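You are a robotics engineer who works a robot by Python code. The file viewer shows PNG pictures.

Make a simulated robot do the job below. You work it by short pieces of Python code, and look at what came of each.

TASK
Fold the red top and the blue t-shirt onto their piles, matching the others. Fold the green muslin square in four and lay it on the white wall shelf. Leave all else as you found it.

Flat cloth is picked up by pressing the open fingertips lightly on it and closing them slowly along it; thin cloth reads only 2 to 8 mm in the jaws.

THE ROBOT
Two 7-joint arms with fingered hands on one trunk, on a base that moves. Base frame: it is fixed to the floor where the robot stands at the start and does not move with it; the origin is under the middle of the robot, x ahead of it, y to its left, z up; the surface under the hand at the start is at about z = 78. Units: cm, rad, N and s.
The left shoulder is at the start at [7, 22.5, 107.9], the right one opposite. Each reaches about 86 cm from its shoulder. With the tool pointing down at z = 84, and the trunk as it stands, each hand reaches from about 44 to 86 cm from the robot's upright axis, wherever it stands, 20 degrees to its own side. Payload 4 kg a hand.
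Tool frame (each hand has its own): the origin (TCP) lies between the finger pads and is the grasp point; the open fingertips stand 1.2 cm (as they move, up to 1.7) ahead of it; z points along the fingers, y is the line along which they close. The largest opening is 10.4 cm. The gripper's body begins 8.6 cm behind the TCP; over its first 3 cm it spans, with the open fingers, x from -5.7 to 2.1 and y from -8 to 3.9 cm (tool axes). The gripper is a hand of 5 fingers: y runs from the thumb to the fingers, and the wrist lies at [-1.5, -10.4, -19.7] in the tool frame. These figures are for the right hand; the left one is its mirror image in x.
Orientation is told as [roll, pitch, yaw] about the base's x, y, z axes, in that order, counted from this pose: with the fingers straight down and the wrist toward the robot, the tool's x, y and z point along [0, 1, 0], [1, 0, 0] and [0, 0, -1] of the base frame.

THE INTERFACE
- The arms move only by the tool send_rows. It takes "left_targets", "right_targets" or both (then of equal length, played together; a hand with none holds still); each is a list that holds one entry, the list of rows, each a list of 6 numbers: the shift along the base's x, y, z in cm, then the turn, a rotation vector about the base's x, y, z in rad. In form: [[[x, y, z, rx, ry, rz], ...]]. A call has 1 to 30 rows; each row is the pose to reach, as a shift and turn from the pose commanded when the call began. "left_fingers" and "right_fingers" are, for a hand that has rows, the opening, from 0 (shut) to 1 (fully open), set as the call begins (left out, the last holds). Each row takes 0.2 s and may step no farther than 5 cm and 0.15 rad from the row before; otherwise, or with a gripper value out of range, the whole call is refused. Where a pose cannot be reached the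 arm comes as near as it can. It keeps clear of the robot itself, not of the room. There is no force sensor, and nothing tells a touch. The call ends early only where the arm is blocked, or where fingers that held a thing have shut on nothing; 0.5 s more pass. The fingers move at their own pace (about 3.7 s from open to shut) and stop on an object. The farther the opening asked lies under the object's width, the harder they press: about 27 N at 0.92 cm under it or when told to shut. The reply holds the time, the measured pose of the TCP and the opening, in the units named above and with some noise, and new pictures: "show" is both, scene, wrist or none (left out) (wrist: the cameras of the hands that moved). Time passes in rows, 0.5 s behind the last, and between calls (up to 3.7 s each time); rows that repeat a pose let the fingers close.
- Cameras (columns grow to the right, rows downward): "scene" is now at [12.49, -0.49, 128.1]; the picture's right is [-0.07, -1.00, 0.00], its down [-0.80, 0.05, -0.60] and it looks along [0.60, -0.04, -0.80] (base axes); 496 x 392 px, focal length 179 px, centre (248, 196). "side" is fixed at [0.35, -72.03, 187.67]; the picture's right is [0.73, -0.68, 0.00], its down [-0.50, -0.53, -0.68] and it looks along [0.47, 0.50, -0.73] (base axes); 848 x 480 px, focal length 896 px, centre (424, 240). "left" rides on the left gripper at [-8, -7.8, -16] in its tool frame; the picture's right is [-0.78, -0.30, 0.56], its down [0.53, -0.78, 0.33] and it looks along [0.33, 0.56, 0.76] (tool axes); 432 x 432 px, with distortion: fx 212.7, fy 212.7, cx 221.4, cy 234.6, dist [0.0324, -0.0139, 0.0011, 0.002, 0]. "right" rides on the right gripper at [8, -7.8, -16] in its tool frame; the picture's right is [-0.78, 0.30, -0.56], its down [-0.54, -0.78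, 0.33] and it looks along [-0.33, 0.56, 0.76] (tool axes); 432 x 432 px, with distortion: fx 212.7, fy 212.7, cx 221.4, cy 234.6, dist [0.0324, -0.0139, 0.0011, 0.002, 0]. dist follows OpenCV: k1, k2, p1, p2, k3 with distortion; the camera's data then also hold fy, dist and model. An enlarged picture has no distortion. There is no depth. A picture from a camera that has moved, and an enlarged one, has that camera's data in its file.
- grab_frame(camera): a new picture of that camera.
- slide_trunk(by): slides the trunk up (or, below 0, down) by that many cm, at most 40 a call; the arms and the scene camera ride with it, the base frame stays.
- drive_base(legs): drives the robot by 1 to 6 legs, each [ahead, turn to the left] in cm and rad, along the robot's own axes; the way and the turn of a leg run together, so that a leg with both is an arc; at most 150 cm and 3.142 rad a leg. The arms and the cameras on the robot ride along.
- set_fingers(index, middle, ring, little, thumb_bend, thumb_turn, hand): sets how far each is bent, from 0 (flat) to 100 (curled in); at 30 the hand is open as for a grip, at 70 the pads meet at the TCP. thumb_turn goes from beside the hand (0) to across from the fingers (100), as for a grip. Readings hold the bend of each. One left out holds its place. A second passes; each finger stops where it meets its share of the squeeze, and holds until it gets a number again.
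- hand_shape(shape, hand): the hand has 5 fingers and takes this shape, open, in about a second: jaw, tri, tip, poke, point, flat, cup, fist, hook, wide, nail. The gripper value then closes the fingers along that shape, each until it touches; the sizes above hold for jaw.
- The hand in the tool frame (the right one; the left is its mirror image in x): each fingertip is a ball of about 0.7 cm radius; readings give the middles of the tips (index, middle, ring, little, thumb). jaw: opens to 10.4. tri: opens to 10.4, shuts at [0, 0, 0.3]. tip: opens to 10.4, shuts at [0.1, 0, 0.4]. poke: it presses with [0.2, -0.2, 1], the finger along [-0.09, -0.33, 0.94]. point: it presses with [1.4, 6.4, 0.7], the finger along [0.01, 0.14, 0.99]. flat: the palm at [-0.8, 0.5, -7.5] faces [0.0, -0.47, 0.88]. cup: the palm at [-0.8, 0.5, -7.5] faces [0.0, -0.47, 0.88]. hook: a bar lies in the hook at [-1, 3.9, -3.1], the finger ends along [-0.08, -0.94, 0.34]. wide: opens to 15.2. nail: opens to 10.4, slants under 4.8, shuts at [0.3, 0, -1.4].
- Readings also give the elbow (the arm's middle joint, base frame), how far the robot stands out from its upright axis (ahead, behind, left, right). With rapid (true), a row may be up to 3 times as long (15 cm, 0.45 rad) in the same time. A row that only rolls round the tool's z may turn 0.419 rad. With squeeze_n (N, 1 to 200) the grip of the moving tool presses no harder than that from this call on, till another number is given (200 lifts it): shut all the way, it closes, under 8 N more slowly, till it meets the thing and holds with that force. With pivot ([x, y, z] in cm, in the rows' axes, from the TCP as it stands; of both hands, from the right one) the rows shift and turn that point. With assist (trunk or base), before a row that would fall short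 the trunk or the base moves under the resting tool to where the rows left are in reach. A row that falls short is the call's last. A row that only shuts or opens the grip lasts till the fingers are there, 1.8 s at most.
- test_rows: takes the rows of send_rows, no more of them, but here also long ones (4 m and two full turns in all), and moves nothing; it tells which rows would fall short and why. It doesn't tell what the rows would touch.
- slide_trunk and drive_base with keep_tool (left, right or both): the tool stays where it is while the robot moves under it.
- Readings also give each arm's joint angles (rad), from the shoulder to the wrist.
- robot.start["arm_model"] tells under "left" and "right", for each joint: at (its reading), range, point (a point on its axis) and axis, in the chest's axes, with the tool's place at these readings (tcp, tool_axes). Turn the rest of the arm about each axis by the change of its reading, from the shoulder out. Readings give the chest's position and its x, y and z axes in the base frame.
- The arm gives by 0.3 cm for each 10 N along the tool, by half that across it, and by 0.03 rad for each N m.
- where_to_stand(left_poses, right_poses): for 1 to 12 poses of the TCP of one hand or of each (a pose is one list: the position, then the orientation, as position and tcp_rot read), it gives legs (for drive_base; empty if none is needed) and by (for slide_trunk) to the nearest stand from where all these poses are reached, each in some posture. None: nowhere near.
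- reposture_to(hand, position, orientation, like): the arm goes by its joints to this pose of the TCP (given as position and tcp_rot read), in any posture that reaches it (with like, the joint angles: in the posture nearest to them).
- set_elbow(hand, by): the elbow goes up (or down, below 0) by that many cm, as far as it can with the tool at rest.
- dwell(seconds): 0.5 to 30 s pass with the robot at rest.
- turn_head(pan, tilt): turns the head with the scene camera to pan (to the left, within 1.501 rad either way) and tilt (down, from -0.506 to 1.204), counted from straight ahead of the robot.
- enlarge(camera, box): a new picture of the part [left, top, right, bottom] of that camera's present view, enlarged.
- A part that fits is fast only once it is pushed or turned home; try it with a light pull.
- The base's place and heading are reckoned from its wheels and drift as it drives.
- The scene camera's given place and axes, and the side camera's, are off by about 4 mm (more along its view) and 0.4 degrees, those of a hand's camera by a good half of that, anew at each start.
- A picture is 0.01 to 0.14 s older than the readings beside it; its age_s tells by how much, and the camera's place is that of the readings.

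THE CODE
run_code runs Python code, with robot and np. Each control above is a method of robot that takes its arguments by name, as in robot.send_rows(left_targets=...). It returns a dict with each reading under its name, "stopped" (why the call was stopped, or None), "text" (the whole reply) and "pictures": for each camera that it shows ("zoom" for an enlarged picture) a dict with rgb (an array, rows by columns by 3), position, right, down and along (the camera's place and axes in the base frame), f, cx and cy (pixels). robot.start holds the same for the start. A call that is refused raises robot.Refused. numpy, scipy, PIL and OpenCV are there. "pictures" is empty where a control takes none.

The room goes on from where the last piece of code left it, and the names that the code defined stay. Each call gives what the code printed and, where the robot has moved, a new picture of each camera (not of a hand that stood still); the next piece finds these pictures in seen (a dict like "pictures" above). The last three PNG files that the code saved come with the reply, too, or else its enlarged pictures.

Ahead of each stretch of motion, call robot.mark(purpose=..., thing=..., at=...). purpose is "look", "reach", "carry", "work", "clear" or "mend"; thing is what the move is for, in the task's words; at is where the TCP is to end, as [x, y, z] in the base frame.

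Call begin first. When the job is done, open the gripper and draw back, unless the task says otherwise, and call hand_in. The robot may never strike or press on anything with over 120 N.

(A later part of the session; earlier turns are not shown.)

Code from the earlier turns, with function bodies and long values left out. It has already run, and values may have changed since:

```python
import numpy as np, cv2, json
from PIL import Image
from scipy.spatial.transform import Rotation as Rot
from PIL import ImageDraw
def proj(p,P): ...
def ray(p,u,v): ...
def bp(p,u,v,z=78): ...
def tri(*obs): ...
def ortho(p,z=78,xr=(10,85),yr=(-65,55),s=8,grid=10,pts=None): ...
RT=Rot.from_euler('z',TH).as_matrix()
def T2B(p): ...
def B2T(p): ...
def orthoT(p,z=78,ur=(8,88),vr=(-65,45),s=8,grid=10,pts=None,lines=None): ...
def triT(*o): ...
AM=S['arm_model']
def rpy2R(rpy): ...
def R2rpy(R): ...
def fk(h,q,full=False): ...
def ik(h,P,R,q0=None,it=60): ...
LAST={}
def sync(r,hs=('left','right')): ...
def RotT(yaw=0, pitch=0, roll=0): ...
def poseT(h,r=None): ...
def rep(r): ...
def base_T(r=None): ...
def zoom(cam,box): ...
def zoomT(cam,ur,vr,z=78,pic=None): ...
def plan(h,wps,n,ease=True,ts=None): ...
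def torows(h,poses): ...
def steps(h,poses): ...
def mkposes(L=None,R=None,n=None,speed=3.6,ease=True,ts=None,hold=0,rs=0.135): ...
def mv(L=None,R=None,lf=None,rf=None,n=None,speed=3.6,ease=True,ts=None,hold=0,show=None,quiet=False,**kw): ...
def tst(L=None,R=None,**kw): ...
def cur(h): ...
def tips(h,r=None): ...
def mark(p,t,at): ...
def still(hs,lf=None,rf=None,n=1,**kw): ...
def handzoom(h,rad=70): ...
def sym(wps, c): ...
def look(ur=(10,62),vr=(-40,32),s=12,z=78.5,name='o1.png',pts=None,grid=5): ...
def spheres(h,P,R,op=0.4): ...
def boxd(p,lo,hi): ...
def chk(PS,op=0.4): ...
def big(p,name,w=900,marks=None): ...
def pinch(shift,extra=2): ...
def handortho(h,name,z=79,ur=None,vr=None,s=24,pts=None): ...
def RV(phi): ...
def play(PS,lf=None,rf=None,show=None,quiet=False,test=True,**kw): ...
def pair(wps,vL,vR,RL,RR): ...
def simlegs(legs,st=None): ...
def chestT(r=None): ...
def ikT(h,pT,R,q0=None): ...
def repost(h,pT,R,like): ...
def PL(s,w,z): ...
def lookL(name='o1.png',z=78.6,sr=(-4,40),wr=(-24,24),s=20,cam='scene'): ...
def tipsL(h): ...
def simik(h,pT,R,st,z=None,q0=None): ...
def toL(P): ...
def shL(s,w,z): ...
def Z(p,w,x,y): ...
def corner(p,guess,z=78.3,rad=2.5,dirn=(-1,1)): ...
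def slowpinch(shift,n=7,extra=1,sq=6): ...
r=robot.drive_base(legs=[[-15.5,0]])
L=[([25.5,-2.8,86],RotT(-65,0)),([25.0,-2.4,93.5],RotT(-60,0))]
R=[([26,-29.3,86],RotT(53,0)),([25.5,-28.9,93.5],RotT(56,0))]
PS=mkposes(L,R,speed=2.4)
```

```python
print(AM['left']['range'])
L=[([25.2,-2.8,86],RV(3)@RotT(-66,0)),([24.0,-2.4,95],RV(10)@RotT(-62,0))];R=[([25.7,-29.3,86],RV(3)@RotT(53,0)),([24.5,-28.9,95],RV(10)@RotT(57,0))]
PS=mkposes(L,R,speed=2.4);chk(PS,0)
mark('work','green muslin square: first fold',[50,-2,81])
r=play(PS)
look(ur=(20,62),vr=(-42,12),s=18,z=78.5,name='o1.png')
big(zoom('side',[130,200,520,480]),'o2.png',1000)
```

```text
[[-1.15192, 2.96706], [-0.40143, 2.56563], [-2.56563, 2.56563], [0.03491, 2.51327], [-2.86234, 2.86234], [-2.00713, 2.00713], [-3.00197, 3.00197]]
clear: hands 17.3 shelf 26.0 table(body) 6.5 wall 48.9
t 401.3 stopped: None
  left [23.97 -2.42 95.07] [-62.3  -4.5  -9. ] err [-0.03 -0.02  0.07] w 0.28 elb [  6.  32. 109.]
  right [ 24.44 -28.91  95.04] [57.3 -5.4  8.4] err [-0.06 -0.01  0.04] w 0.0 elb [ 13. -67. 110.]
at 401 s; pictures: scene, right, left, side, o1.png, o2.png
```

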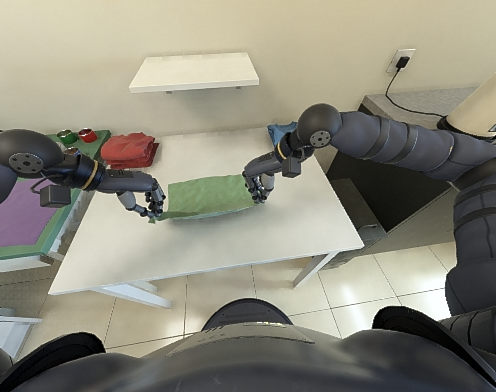

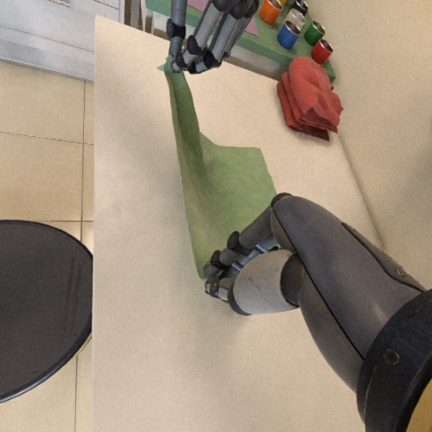

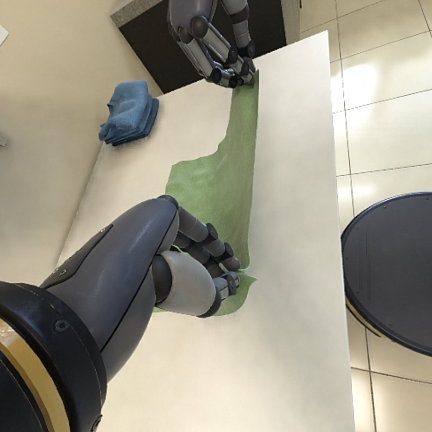

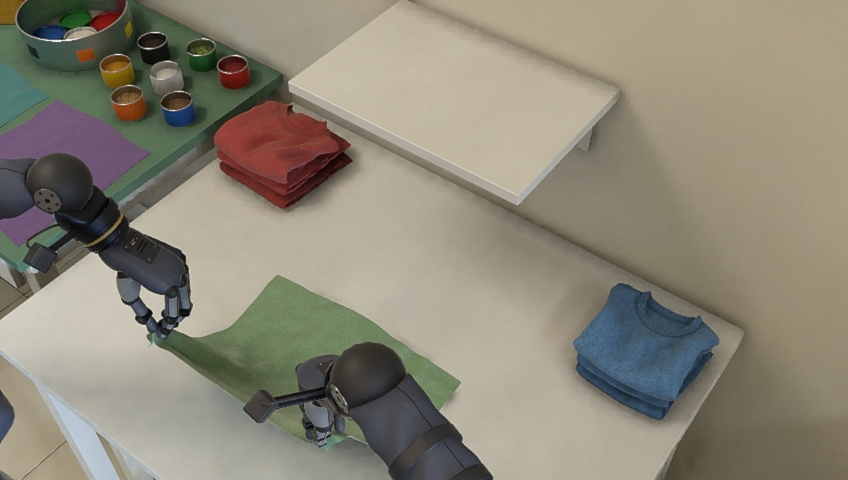

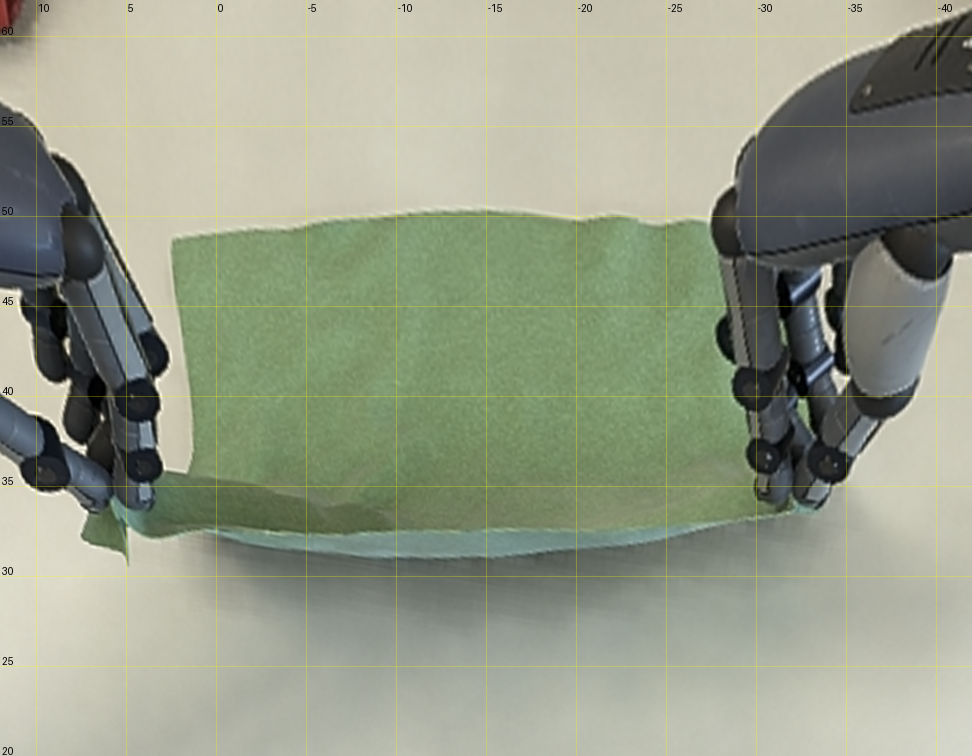

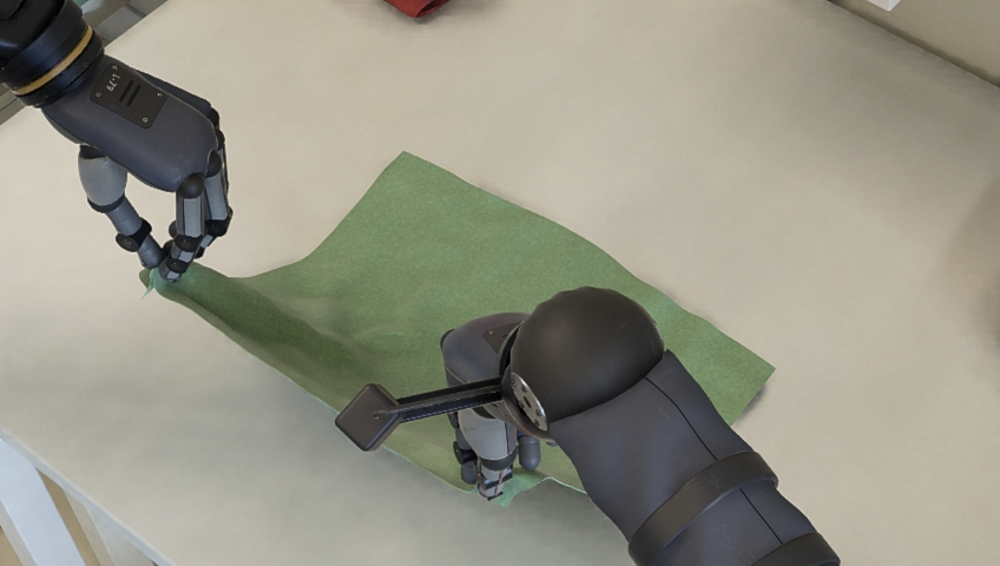

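```python
wps=[(31.5,92.8,20,58),(38.5,89,27,55),(43.0,84.8,30,53),(44.3,82.8,30,52)]
L=[([u,-2.35,z],RV(p)@RotT(-y-3,0)) for u,z,p,y in wps];R=[([u+0.3,-28.85,z],RV(p)@RotT(y,0)) for u,z,p,y in wps]
PS=mkposes(L,R,speed=2.6);chk(PS,0)
r=play(PS)
look(ur=(24,58),vr=(-40,10),s=20,z=78.8,name='o1.png')
big(zoom('side',[180,230,520,480]),'o2.png',1000)
big(handzoom('left',130),'o3.png',800)
```

```text
clear: hands 17.3 shelf 4.3 table(body) 4.1 wall 27.9
t 404.1 stopped: None
  left [44.26 -2.33 82.84] [-58.6 -16.5 -25.2] err [-0.04  0.02  0.04] w 0.28 elb [ 21.  18. 103.]
  right [ 44.53 -28.83  82.84] [ 55.9 -17.9  24.4] err [-0.07  0.02  0.04] w 0.0 elb [ 21. -50. 105.]
at 404 s; pictures: scene, right, left, side, o1.png, o2.png, o3.png
```

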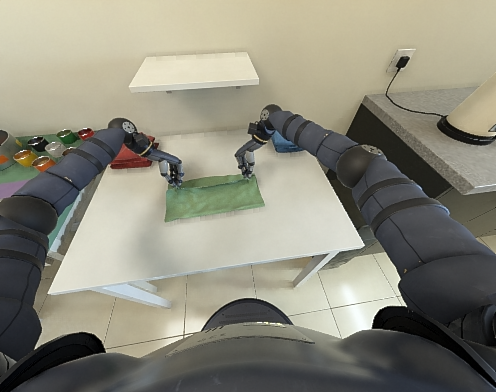

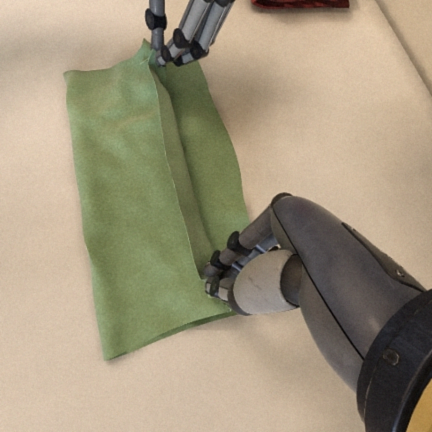

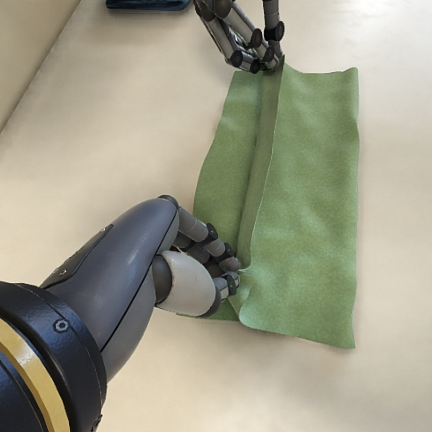

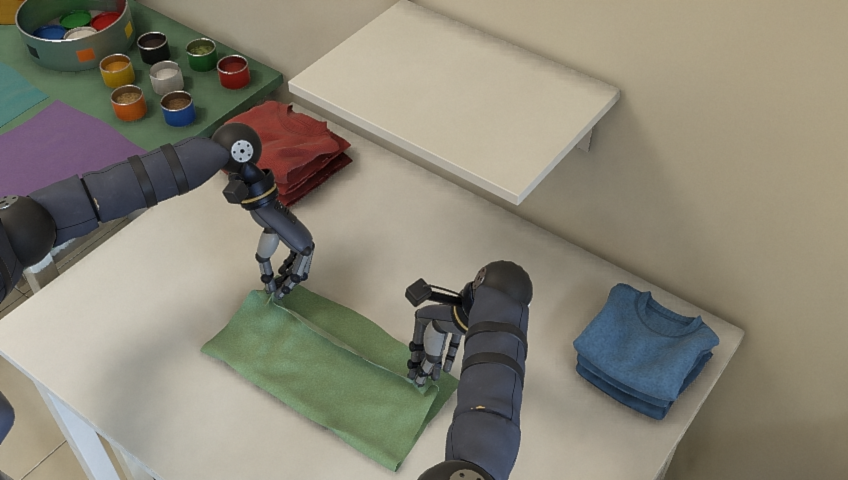

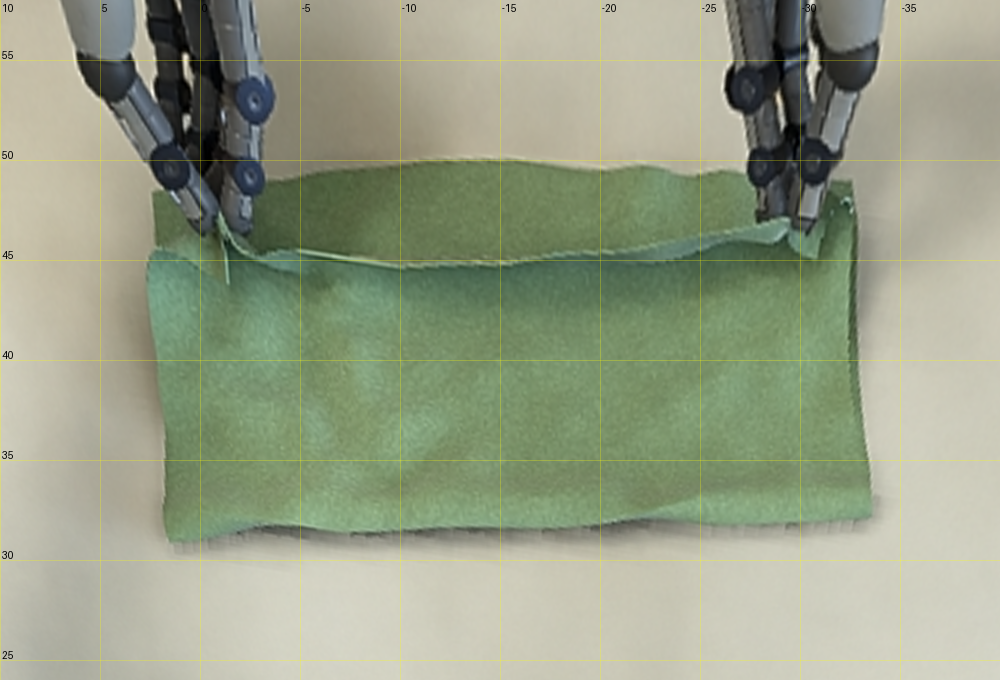

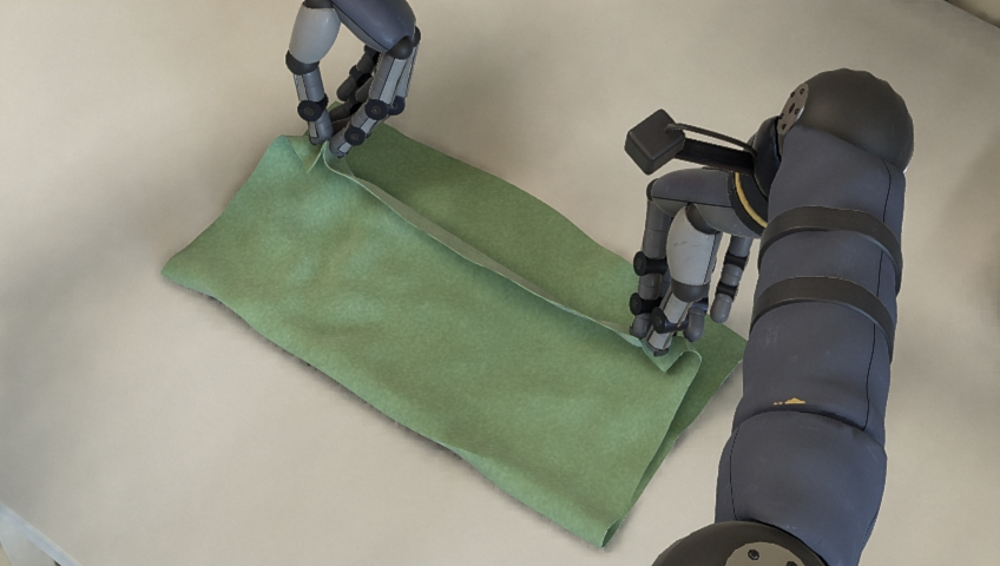

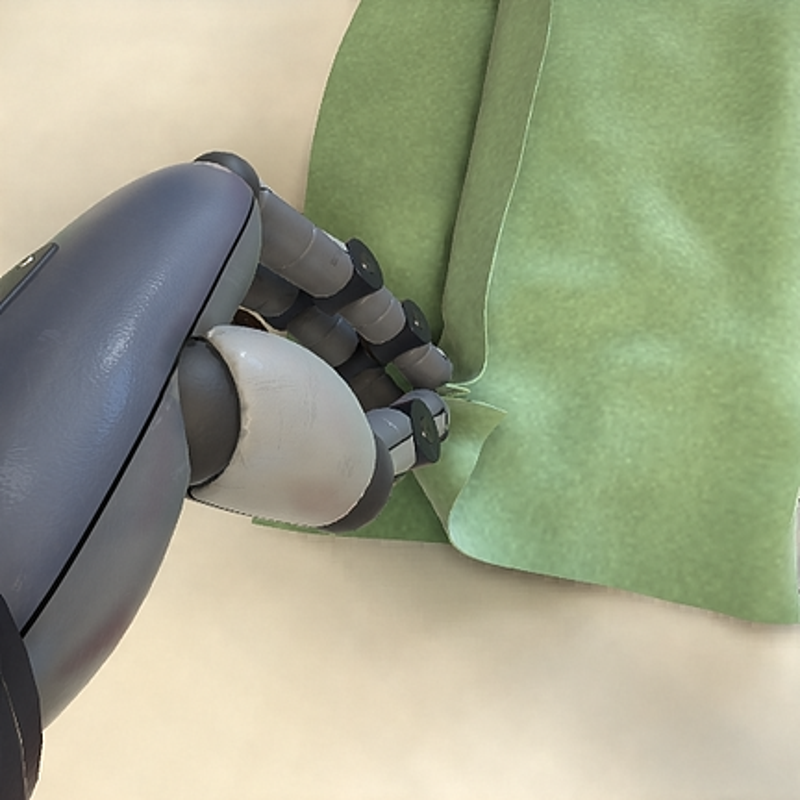

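```python
L=[([46.2,-2.4,81.4],RV(32)@RotT(-55,0))];R=[([45.7,-28.95,81.4],RV(32)@RotT(52,0))]
PS=mkposes(L,R,n=3,ease=False);chk(PS,0)
r=play(PS)
look(ur=(24,58),vr=(-40,10),s=20,z=78.8,name='o1.png')
big(zoom('side',[180,230,520,480]),'o2.png',1000)
```

```text
clear: hands 17.7 shelf 4.1 table(body) 2.5 wall 25.3
t 405.2 stopped: None
  left [46.13 -2.38 81.44] [-59.  -17.7 -26.8] err [-0.07  0.02  0.04] w 0.28 elb [ 23.  15. 103.]
  right [ 45.63 -28.91  81.45] [ 56.4 -19.1  25.9] err [-0.07  0.04  0.05] w 0.0 elb [ 22. -47. 105.]
at 405 s; pictures: scene, right, left, side, o1.png, o2.png
```

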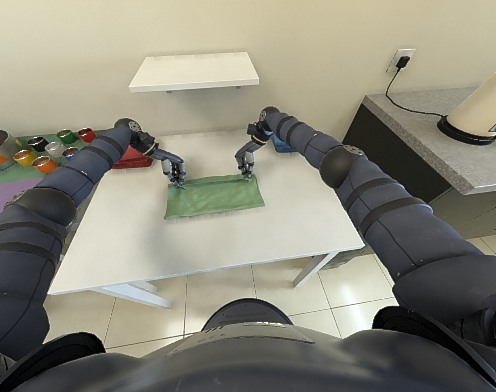

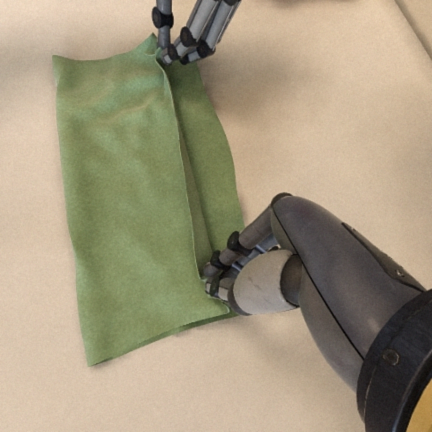

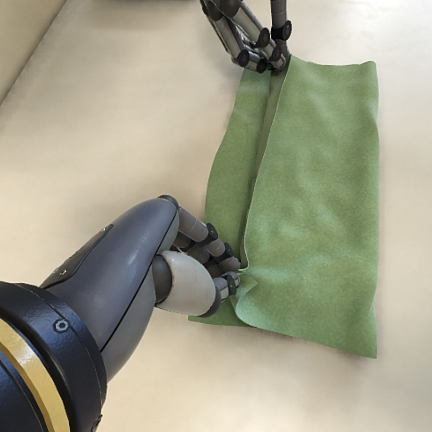

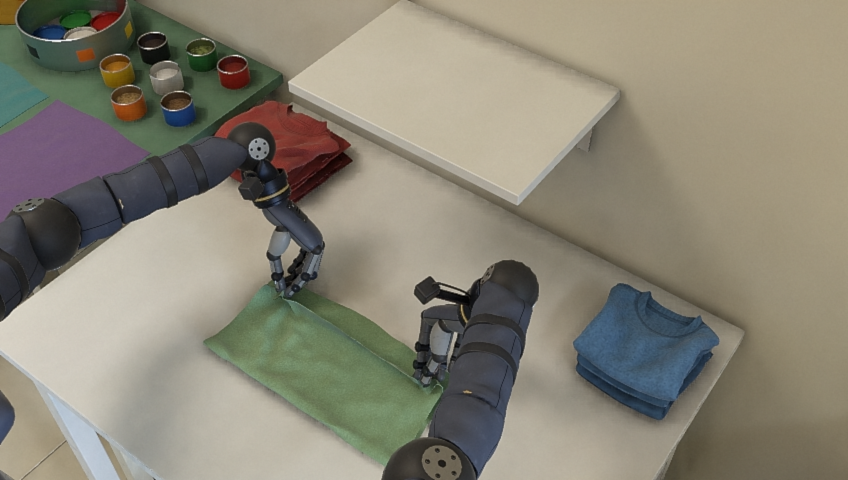

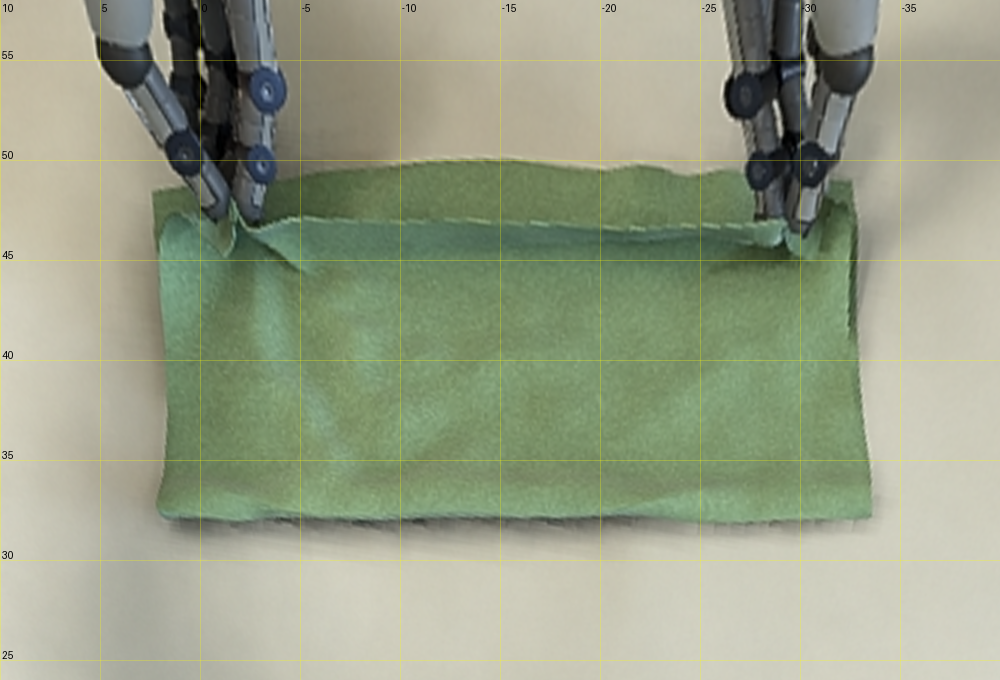

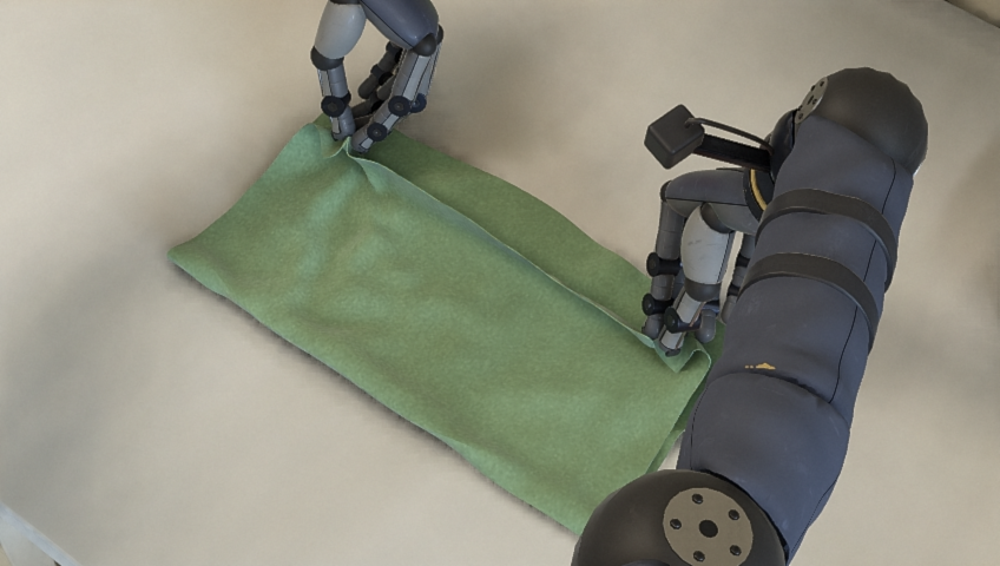

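```python
mark('clear','green muslin square',[47,-2,86])
L=[([46.7,-2.3,81.9],RV(32)@RotT(-55,0)),([47.6,-2.2,84.2],RV(22)@RotT(-55,0)),([46.5,-2.2,87],RV(5)@RotT(-55,0))]
R=[([46.2,-29.0,81.9],RV(32)@RotT(52,0)),([47.4,-29.1,84.2],RV(22)@RotT(52,0)),([46.5,-29.2,87],RV(5)@RotT(55,0))]
PS=mkposes(L,R,n=10,ease=False,ts=np.array([4.5,7,10]));chk(PS,0.33);tst(L,R)
```

```text
clear: hands 17.3 shelf 2.9 table(body) 2.2 wall 24.9
5 rows: every row is in reach
at 405 s; pictures: scene, side
```

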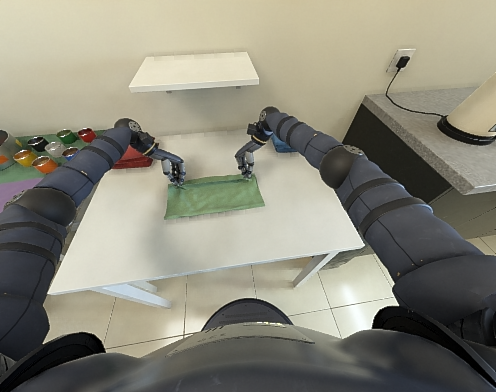

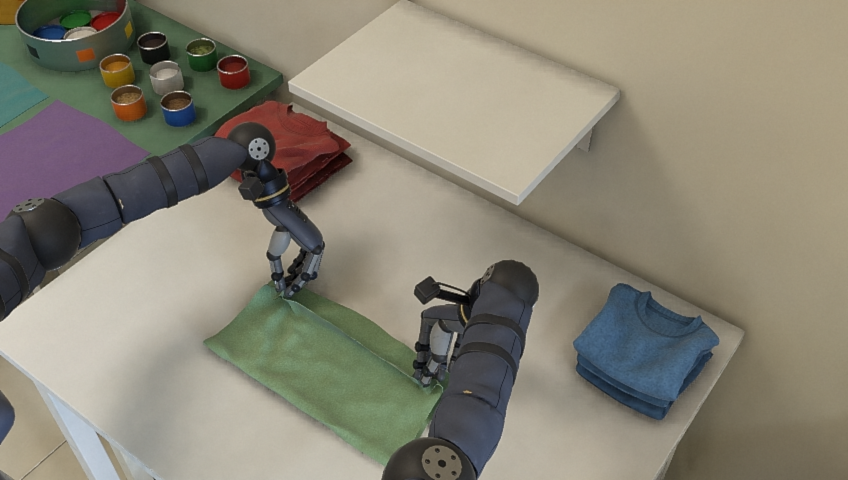

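```python
r=play(PS,lf=0.33,rf=0.33,squeeze_n=12)
look(ur=(24,58),vr=(-40,10),s=20,z=78.6,name='o1.png')
big(zoom('side',[180,230,520,480]),'o2.png',1000)
```

```text
t 409.5 stopped: None
  left [46.37 -2.21 87.12] [-55.   -2.9  -4.2] err [-0.13 -0.01  0.12] w 3.29 elb [ 17.  24. 104.]
  right [ 46.33 -29.29  87.12] [55.1 -3.   4. ] err [-0.17 -0.09  0.12] w 3.5 elb [ 19. -58. 107.]
at 410 s; pictures: scene, right, left, side, o1.png, o2.png
```

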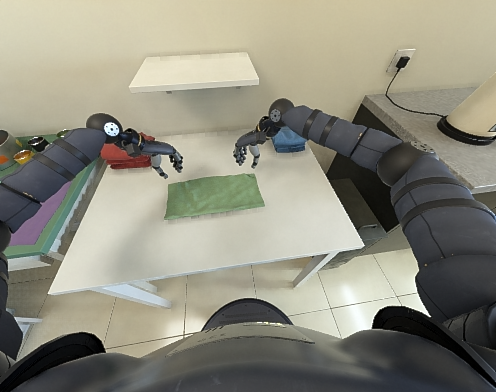

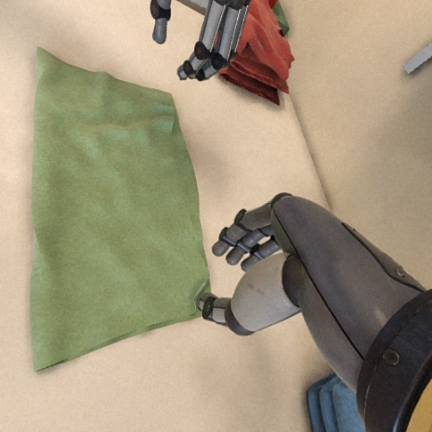

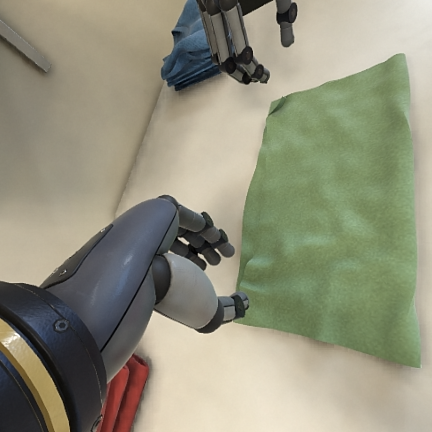

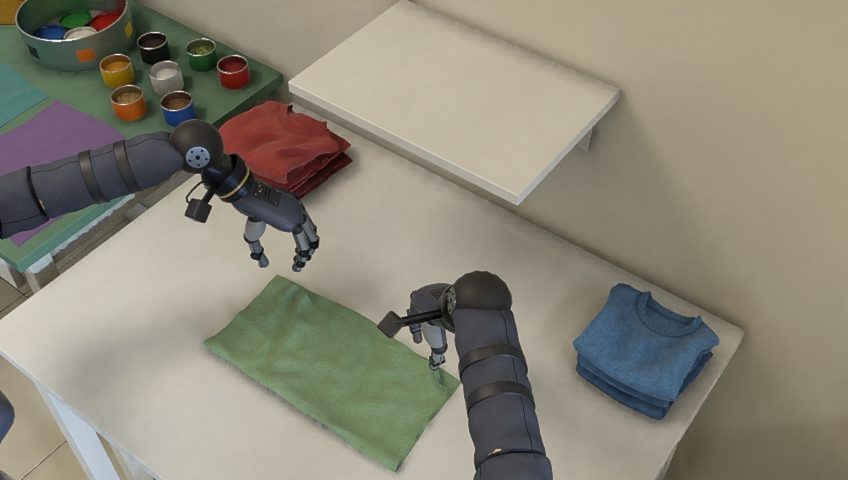

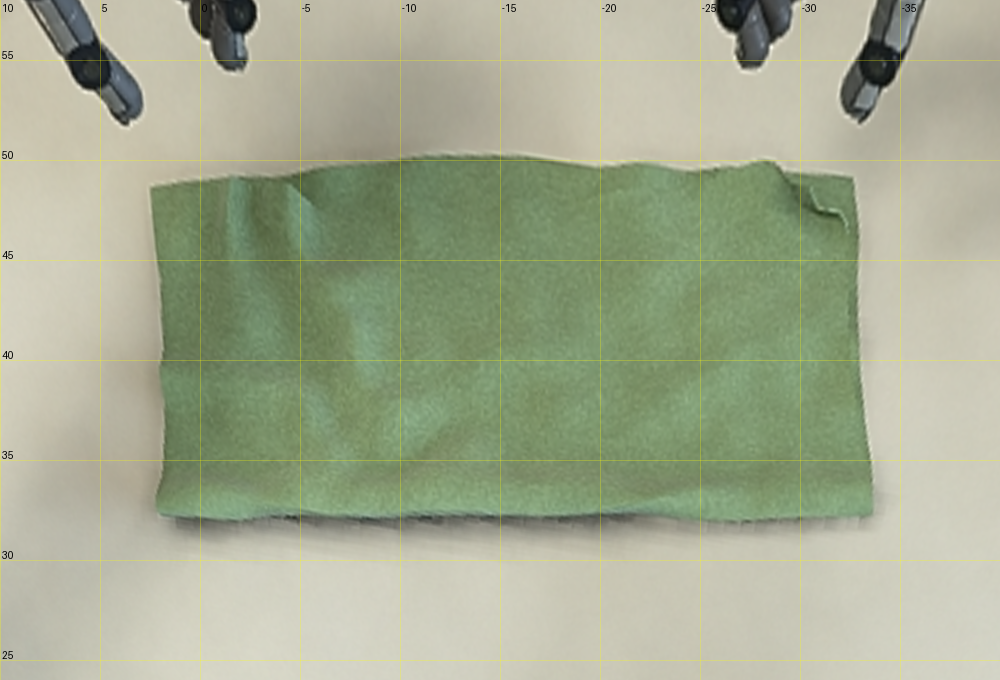

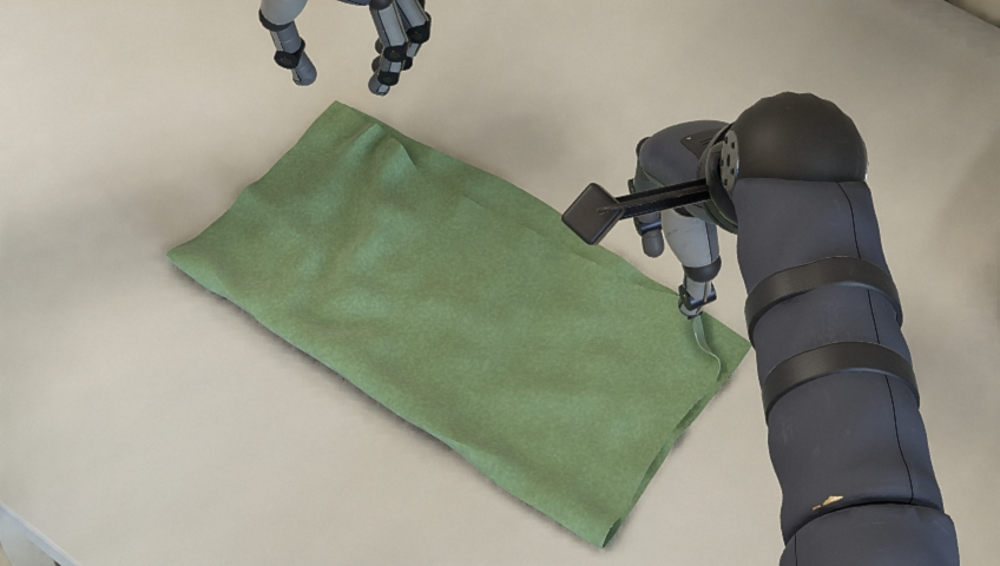

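```python
big(zoom('left',[255,70,335,150]),'o1.png',800)
big(zoom('right',[150,260,230,340]),'o2.png',800)
I1=orthoT(zoomT('scene',(42,52),(-8,5)),z=78.5,ur=(42,52),vr=(-8,5),s=50,grid=0)
I2=orthoT(zoomT('scene',(42,52),(-36,-23)),z=78.5,ur=(42,52),vr=(-36,-23),s=50,grid=0)
I=Image.new('RGB',(1300,500));I.paste(I1,(0,0));I.paste(I2,(650,0));I.save('o3.png')
```

```text
at 410 s; pictures: o1.png, o2.png, o3.png
```

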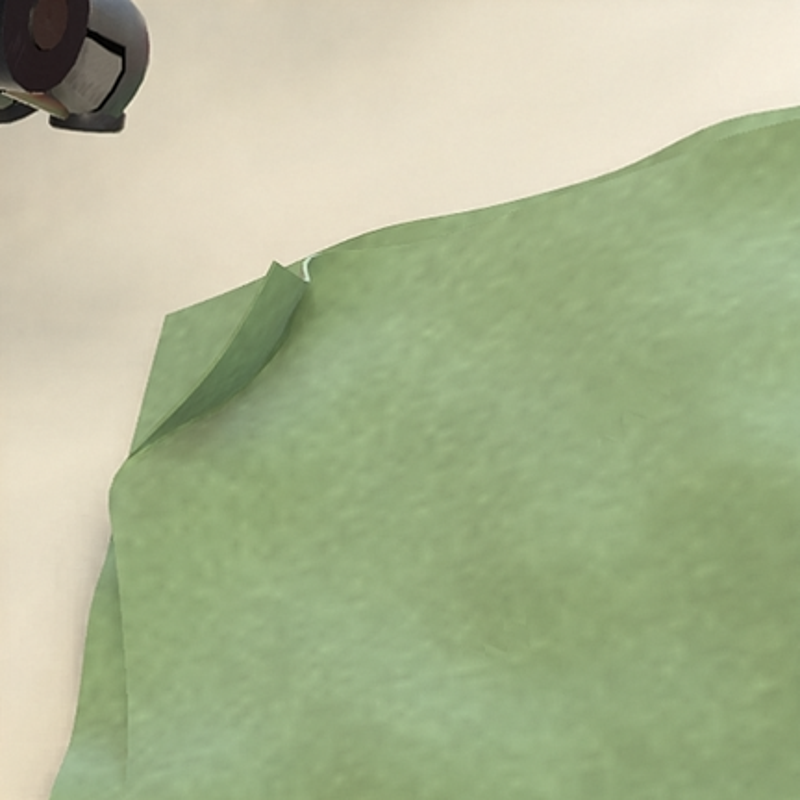

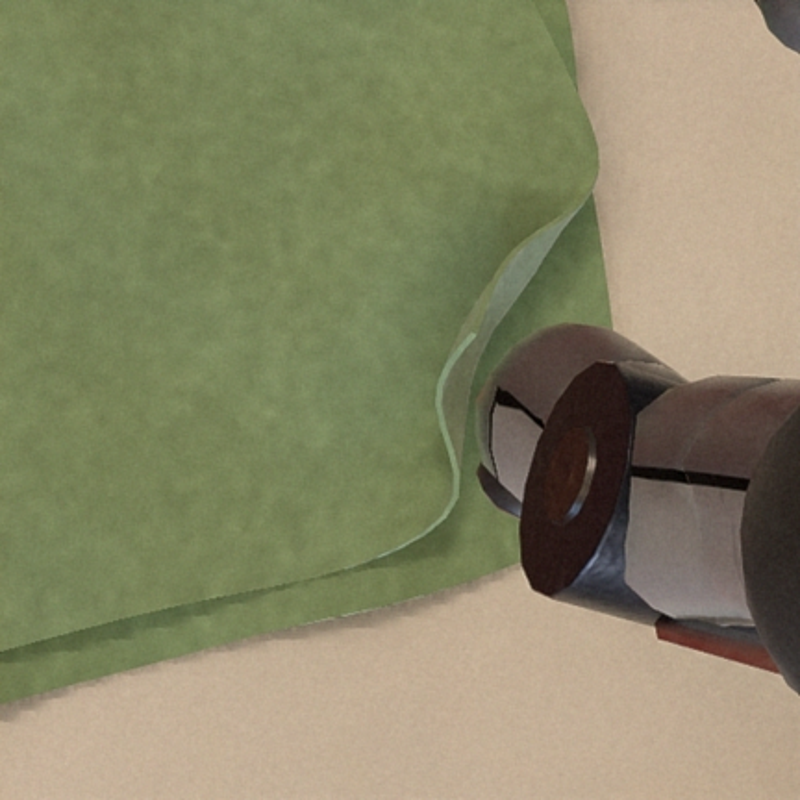

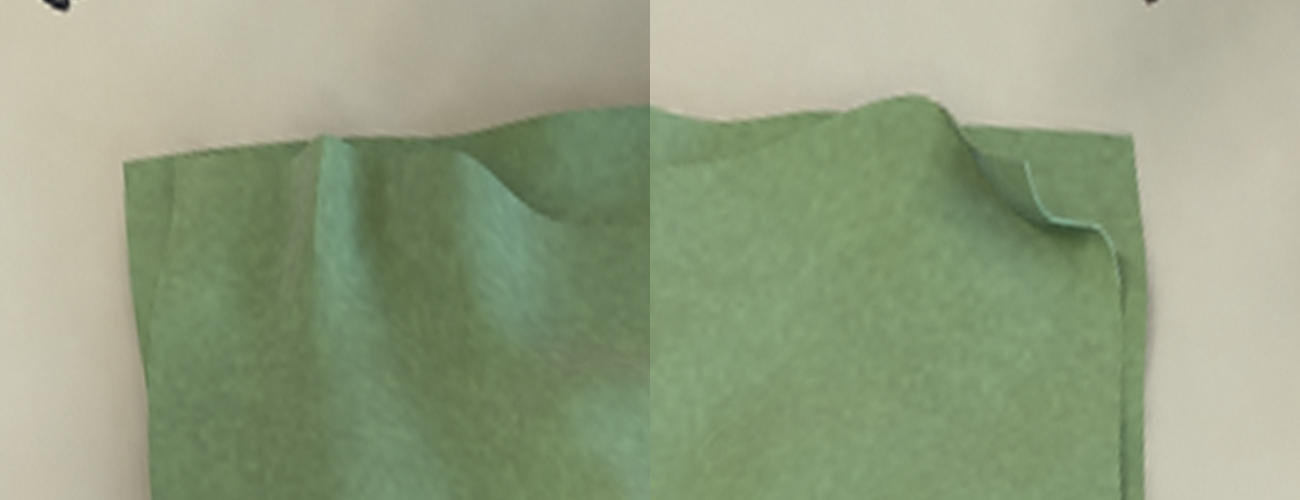

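```python
def RU(phi): return RT@Rot.from_euler('x',phi,degrees=True).as_matrix()@RT.T   # phi<0: wrist goes left (+v)
def hh(pl,Rl,pr,Rr,op=0.33):
    a,ra=spheres('left',T2B(pl),Rl,op);b,rb=spheres('right',T2B(pr),Rr,op)
    return round((np.linalg.norm(a[:,None]-b[None],axis=2)-ra[:,None]-rb[None]).min(),1)
for yl in (-65,-75,-85,-95):
    print(yl,[ (yr,hh([47.3,-29.7,79],RotT(yl),[34,-30.2,79],RotT(yr))) for yr in (20,35,50,65,80)])
q=dict(left=LAST['r']['left_joint angles'],right=LAST['r']['right_joint angles'])
for v,z,ph in ((-29.7,79,0),(-24,90,-8),(-15,93,-18),(-7,89,-26),(-3,82,-32)):
    for h,u,y in (('left',47.3,-82),('right',34,55)):
        o=ikT(h,[u,v,z],RU(ph)@RotT(y),q[h]);q[h]=o[0];print(h,v,o)
```

```text
-65 [(20, np.float64(1.6)), (35, np.float64(1.5)), (50, np.float64(1.2)), (65, np.float64(1.0)), (80, np.float64(0.6))]
-75 [(20, np.float64(3.2)), (35, np.float64(3.0)), (50, np.float64(2.8)), (65, np.float64(2.4)), (80, np.float64(2.1))]
-85 [(20, np.float64(4.9)), (35, np.float64(4.7)), (50, np.float64(4.4)), (65, np.float64(4.0)), (80, np.float64(3.6))]
-95 [(20, np.float64(4.8)), (35, np.float64(4.6)), (50, np.float64(4.4)), (65, np.float64(4.5)), (80, np.float64(4.9))]
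left -29.7 (array([ 1.16,  0.15, -1.22,  0.94,  1.5 , -1.04, -0.74]), np.float64(0.0), array([ 25.,   2., 100.]))
right -29.7 (array([ 1.22,  0.7 , -1.57,  1.85,  1.15, -0.79,  0.16]), np.float64(0.001), array([ 13., -65., 104.]))
left -24 (array([ 1.22,  0.39, -1.09,  1.21,  1.64, -1.14, -0.69]), np.float64(0.0), array([ 25.,  10., 103.]))
right -24 (array([ 1.45,  0.5 , -1.49,  1.87,  1.23, -1.14,  0.34]), np.float64(0.0), array([ 18., -60., 109.]))
left -15 (array([ 1.13,  0.61, -0.93,  1.3 ,  1.85, -1.18, -0.87]), np.float64(0.0), array([ 21.,  17., 102.]))
right -15 (array([ 1.57,  0.12, -1.52,  1.64,  1.25, -1.35,  0.43]), np.float64(0.0), array([ 23., -48., 113.]))
left -7 (array([ 0.97,  0.72, -0.81,  1.2 ,  2.05, -1.23, -1.17]), np.float64(0.0), array([18., 20., 99.]))
right -7 (array([ 1.55, -0.21, -1.61,  1.3 ,  1.22, -1.39,  0.41]), np.float64(0.0), array([ 23., -37., 112.]))
left -3 (array([ 0.85,  0.69, -0.75,  0.96,  2.17, -1.31, -1.47]), np.float64(0.0), array([17., 20., 97.]))
right -3 (array([ 1.2 , -0.36, -1.4 ,  1.03,  0.78, -1.56,  0.27]), np.float64(0.182), array([ 19., -32., 102.]))
at 410 s; pictures: none, as the robot has not moved
```

```python
q=dict(left=LAST['r']['left_joint angles'],right=LAST['r']['right_joint angles'])
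for v,z,ph in ((-29.7,79,0),(-29.7,93,-10),(-22,92,-20),(-15,88,-30),(-10.5,82,-36)):
    for h,u,y in (('left',47.3,-84),('right',34,65)):
        o=ikT(h,[u,v,z],RU(ph)@RotT(y),q[h]);q[h]=o[0];print(h,v,o)
    print(hh([47.3,v,z],RU(ph)@RotT(-84),[34,v,z],RU(ph)@RotT(65),0))
zs=zoomT('scene',(28,53),(-37,-22));zr=robot.grab_frame(camera='right')['pictures']['right'];zl=zoom('left',[260,30,430,160])
I=Image.new('RGB',(1575,875))
for i,p in enumerate((zs,zr,zl)): I.paste(orthoT(p,z=78.4,ur=(28,53),vr=(-37,-22),s=35,grid=1),(525*i,0))
I.save('o1.png')
for p in (zs,zr,zl): print(corner(p,(32.3,-33.5),z=78.5,dirn=(-1,-1)),corner(p,(49.2,-32.7),z=78.3,dirn=(1,-1)))
```

```text
left -29.7 (array([ 1.17,  0.14, -1.21,  0.91,  1.52, -1.06, -0.8 ]), np.float64(0.0), array([ 25.,   2., 100.]))
right -29.7 (array([ 1.2 ,  0.69, -1.53,  1.78,  1.35, -0.8 , -0.17]), np.float64(0.0), array([ 13., -65., 103.]))
3.5
left -29.7 (array([ 1.28,  0.25, -1.08,  1.11,  1.64, -1.15, -0.68]), np.float64(0.0), array([ 26.,   5., 104.]))
right -29.7 (array([ 1.51,  0.63, -1.45,  1.86,  1.48, -1.18, -0.01]), np.float64(0.0), array([ 16., -63., 111.]))
3.5
left -22 (array([ 1.13,  0.46, -0.95,  1.24,  1.79, -1.12, -0.86]), np.float64(0.0), array([ 23.,  12., 101.]))
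right -22 (array([ 1.57,  0.31, -1.54,  1.72,  1.39, -1.3 ,  0.16]), np.float64(0.0), array([ 21., -54., 113.]))
3.5
left -15 (array([ 0.94,  0.58, -0.8 ,  1.19,  2.  , -1.15, -1.17]), np.float64(0.0), array([19., 16., 97.]))
right -15 (array([ 1.56, -0.01, -1.65,  1.46,  1.33, -1.38,  0.21]), np.float64(0.0), array([ 23., -44., 112.]))
3.5
left -10.5 (array([ 0.82,  0.57, -0.72,  1.  ,  2.13, -1.24, -1.45]), np.float64(0.0), array([17., 16., 95.]))
right -10.5 (array([ 1.48, -0.23, -1.75,  1.19,  1.28, -1.37,  0.18]), np.float64(0.001), array([ 22., -36., 109.]))
3.5
(np.float64(32.35), np.float64(-33.65)) (np.float64(49.48), np.float64(-32.68))
(np.float64(32.5), np.float64(-33.8)) (np.float64(48.08), np.float64(-32.93))
(np.float64(32.57), np.float64(-33.9)) (np.float64(49.25), np.float64(-32.5))
at 410 s; pictures: o1.png
```

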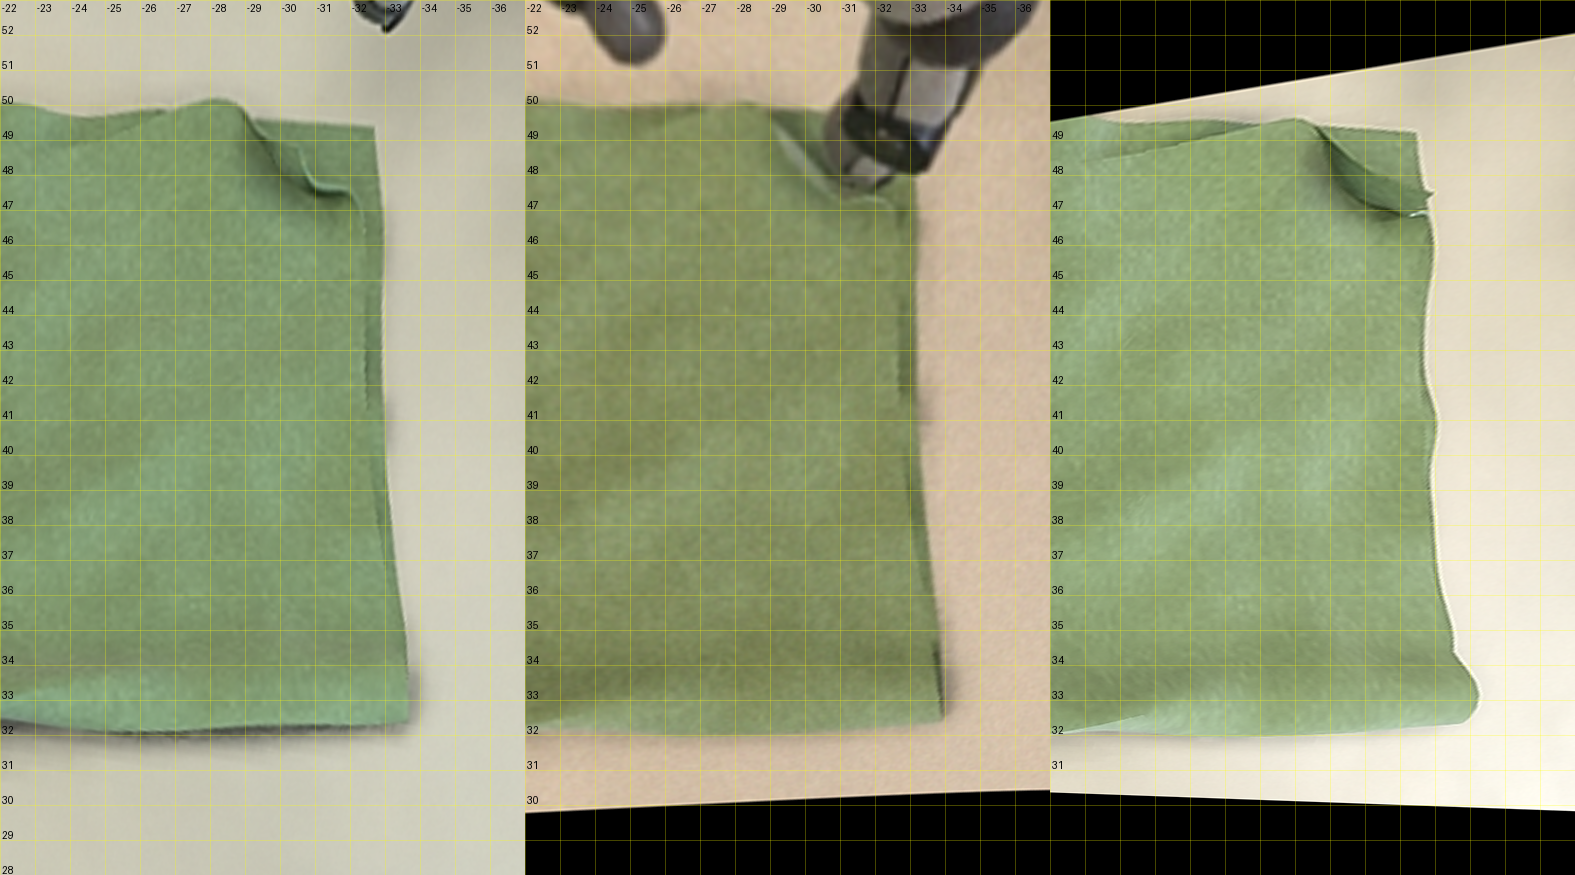

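```python
zs=zoomT('scene',(44,53),(-24,-7));zr=zoom('right',[150,110,240,260]);zl=zoom('left',[215,110,300,280])
I=Image.new('RGB',(900,1380))
for i,p in enumerate((zs,zr,zl)):
    J=np.array(orthoT(p,z=78.4,ur=(44,53),vr=(-24,-6),s=50,grid=0)).astype(float)
    g=J[...,1];m=(J[...,1]-J[...,0]>6)
    mu=g[m].mean();K=np.clip((g-mu)*5+128,0,255);K[~m]=255
    Im=Image.fromarray(K.astype(np.uint8)).convert('RGB');D=ImageDraw.Draw(Im,'RGBA')
    for x in range(45,53): D.line([(0,(53-x)*50),(14,(53-x)*50)],fill=(255,0,0,255));D.line([(440,(53-x)*50),(460,(53-x)*50)],fill=(255,0,0,255));D.text((16,(53-x)*50-5),str(x),fill=(255,0,0))
    for y in range(-23,-6): D.text(((-6-y)*50-8,2),str(y),fill=(255,0,0))
    I.paste(Im,(0,460*i))
I.save('o1.png')
for lg in ([[16,-0.17]],[[16,-0.25]]):
    st=simlegs(lg);print(st)
    for v,z in ((-40,121),(-25,117),(-11,113.5)):
        for h,u,y in (('left',75,-75),('right',61.4,78)):
            print(h,v,simik(h,[u,v,z],RV(-15)@RotT(y),st,z=134))
```

```text
(np.float64(0.8), np.float64(-23.1), np.float64(-15.2))
left -40 (array([ 1.52,  0.11, -1.12,  0.69,  1.37, -1.08, -0.64]), np.float64(0.001), 'elb', array([ 46., -10., 133.]), 'wr', array([ 69., -30., 140.]), 'reach', np.float64(61.6))
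right -40 (array([ 1.51,  0.39, -1.27,  1.25,  1.78, -1.16, -0.91]), np.float64(0.0), 'elb', array([ 29., -65., 133.]), 'wr', array([ 56., -51., 140.]), 'reach', np.float64(54.3))
left -25 (array([ 1.35,  0.54, -1.07,  1.11,  1.43, -1.1 , -0.68]), np.float64(0.0), 'elb', array([ 45.,   4., 129.]), 'wr', array([ 69., -15., 136.]), 'reach', np.float64(56.5))
right -25 (array([ 1.48,  0.11, -1.36,  1.21,  1.61, -1.01, -0.67]), np.float64(0.0), 'elb', array([ 33., -57., 132.]), 'wr', array([ 56., -36., 136.]), 'reach', np.float64(55.0))
left -11 (array([ 1.23,  0.82, -1.01,  1.18,  1.6 , -1.1 , -0.92]), np.float64(0.0), 'elb', array([ 41.,  13., 127.]), 'wr', array([ 69.,  -1., 132.]), 'reach', np.float64(55.4))
right -11 (array([ 1.46, -0.26, -1.44,  0.9 ,  1.54, -0.9 , -0.6 ]), np.float64(0.0), 'elb', array([ 35., -44., 131.]), 'wr', array([ 56., -22., 132.]), 'reach', np.float64(59.4))
(np.float64(0.7), np.float64(-23.7), np.float64(-19.7))
left -40 (array([ 1.48,  0.29, -1.11,  0.88,  1.34, -1.1 , -0.55]), np.float64(0.0), 'elb', array([ 48.,  -8., 132.]), 'wr', array([ 69., -30., 140.]), 'reach', np.float64(59.6))
right -40 (array([ 1.52,  0.25, -1.27,  1.13,  1.79, -1.18, -0.96]), np.float64(0.001), 'elb', array([ 28., -64., 133.]), 'wr', array([ 56., -51., 140.]), 'reach', np.float64(56.2))
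left -25 (array([ 1.32,  0.69, -1.05,  1.22,  1.44, -1.1 , -0.64]), np.float64(0.0), 'elb', array([ 46.,   5., 128.]), 'wr', array([ 69., -15., 136.]), 'reach', np.float64(54.8))
right -25 (array([ 1.49, -0.03, -1.36,  1.08,  1.64, -1.02, -0.75]), np.float64(0.001), 'elb', array([ 32., -55., 132.]), 'wr', array([ 56., -36., 136.]), 'reach', np.float64(57.0))
left -11 (array([ 1.18,  0.97, -0.98,  1.26,  1.64, -1.08, -0.91]), np.float64(0.0), 'elb', array([ 42.,  14., 127.]), 'wr', array([ 69.,  -1., 132.]), 'reach', np.float64(54.0))
right -11 (array([ 1.53, -0.36, -1.57,  0.82,  1.72, -0.81, -0.68]), np.float64(0.047), 'elb', array([ 33., -44., 133.]), 'wr', array([ 55., -23., 132.]), 'reach', np.float64(60.3))
at 410 s; pictures: o1.png
```

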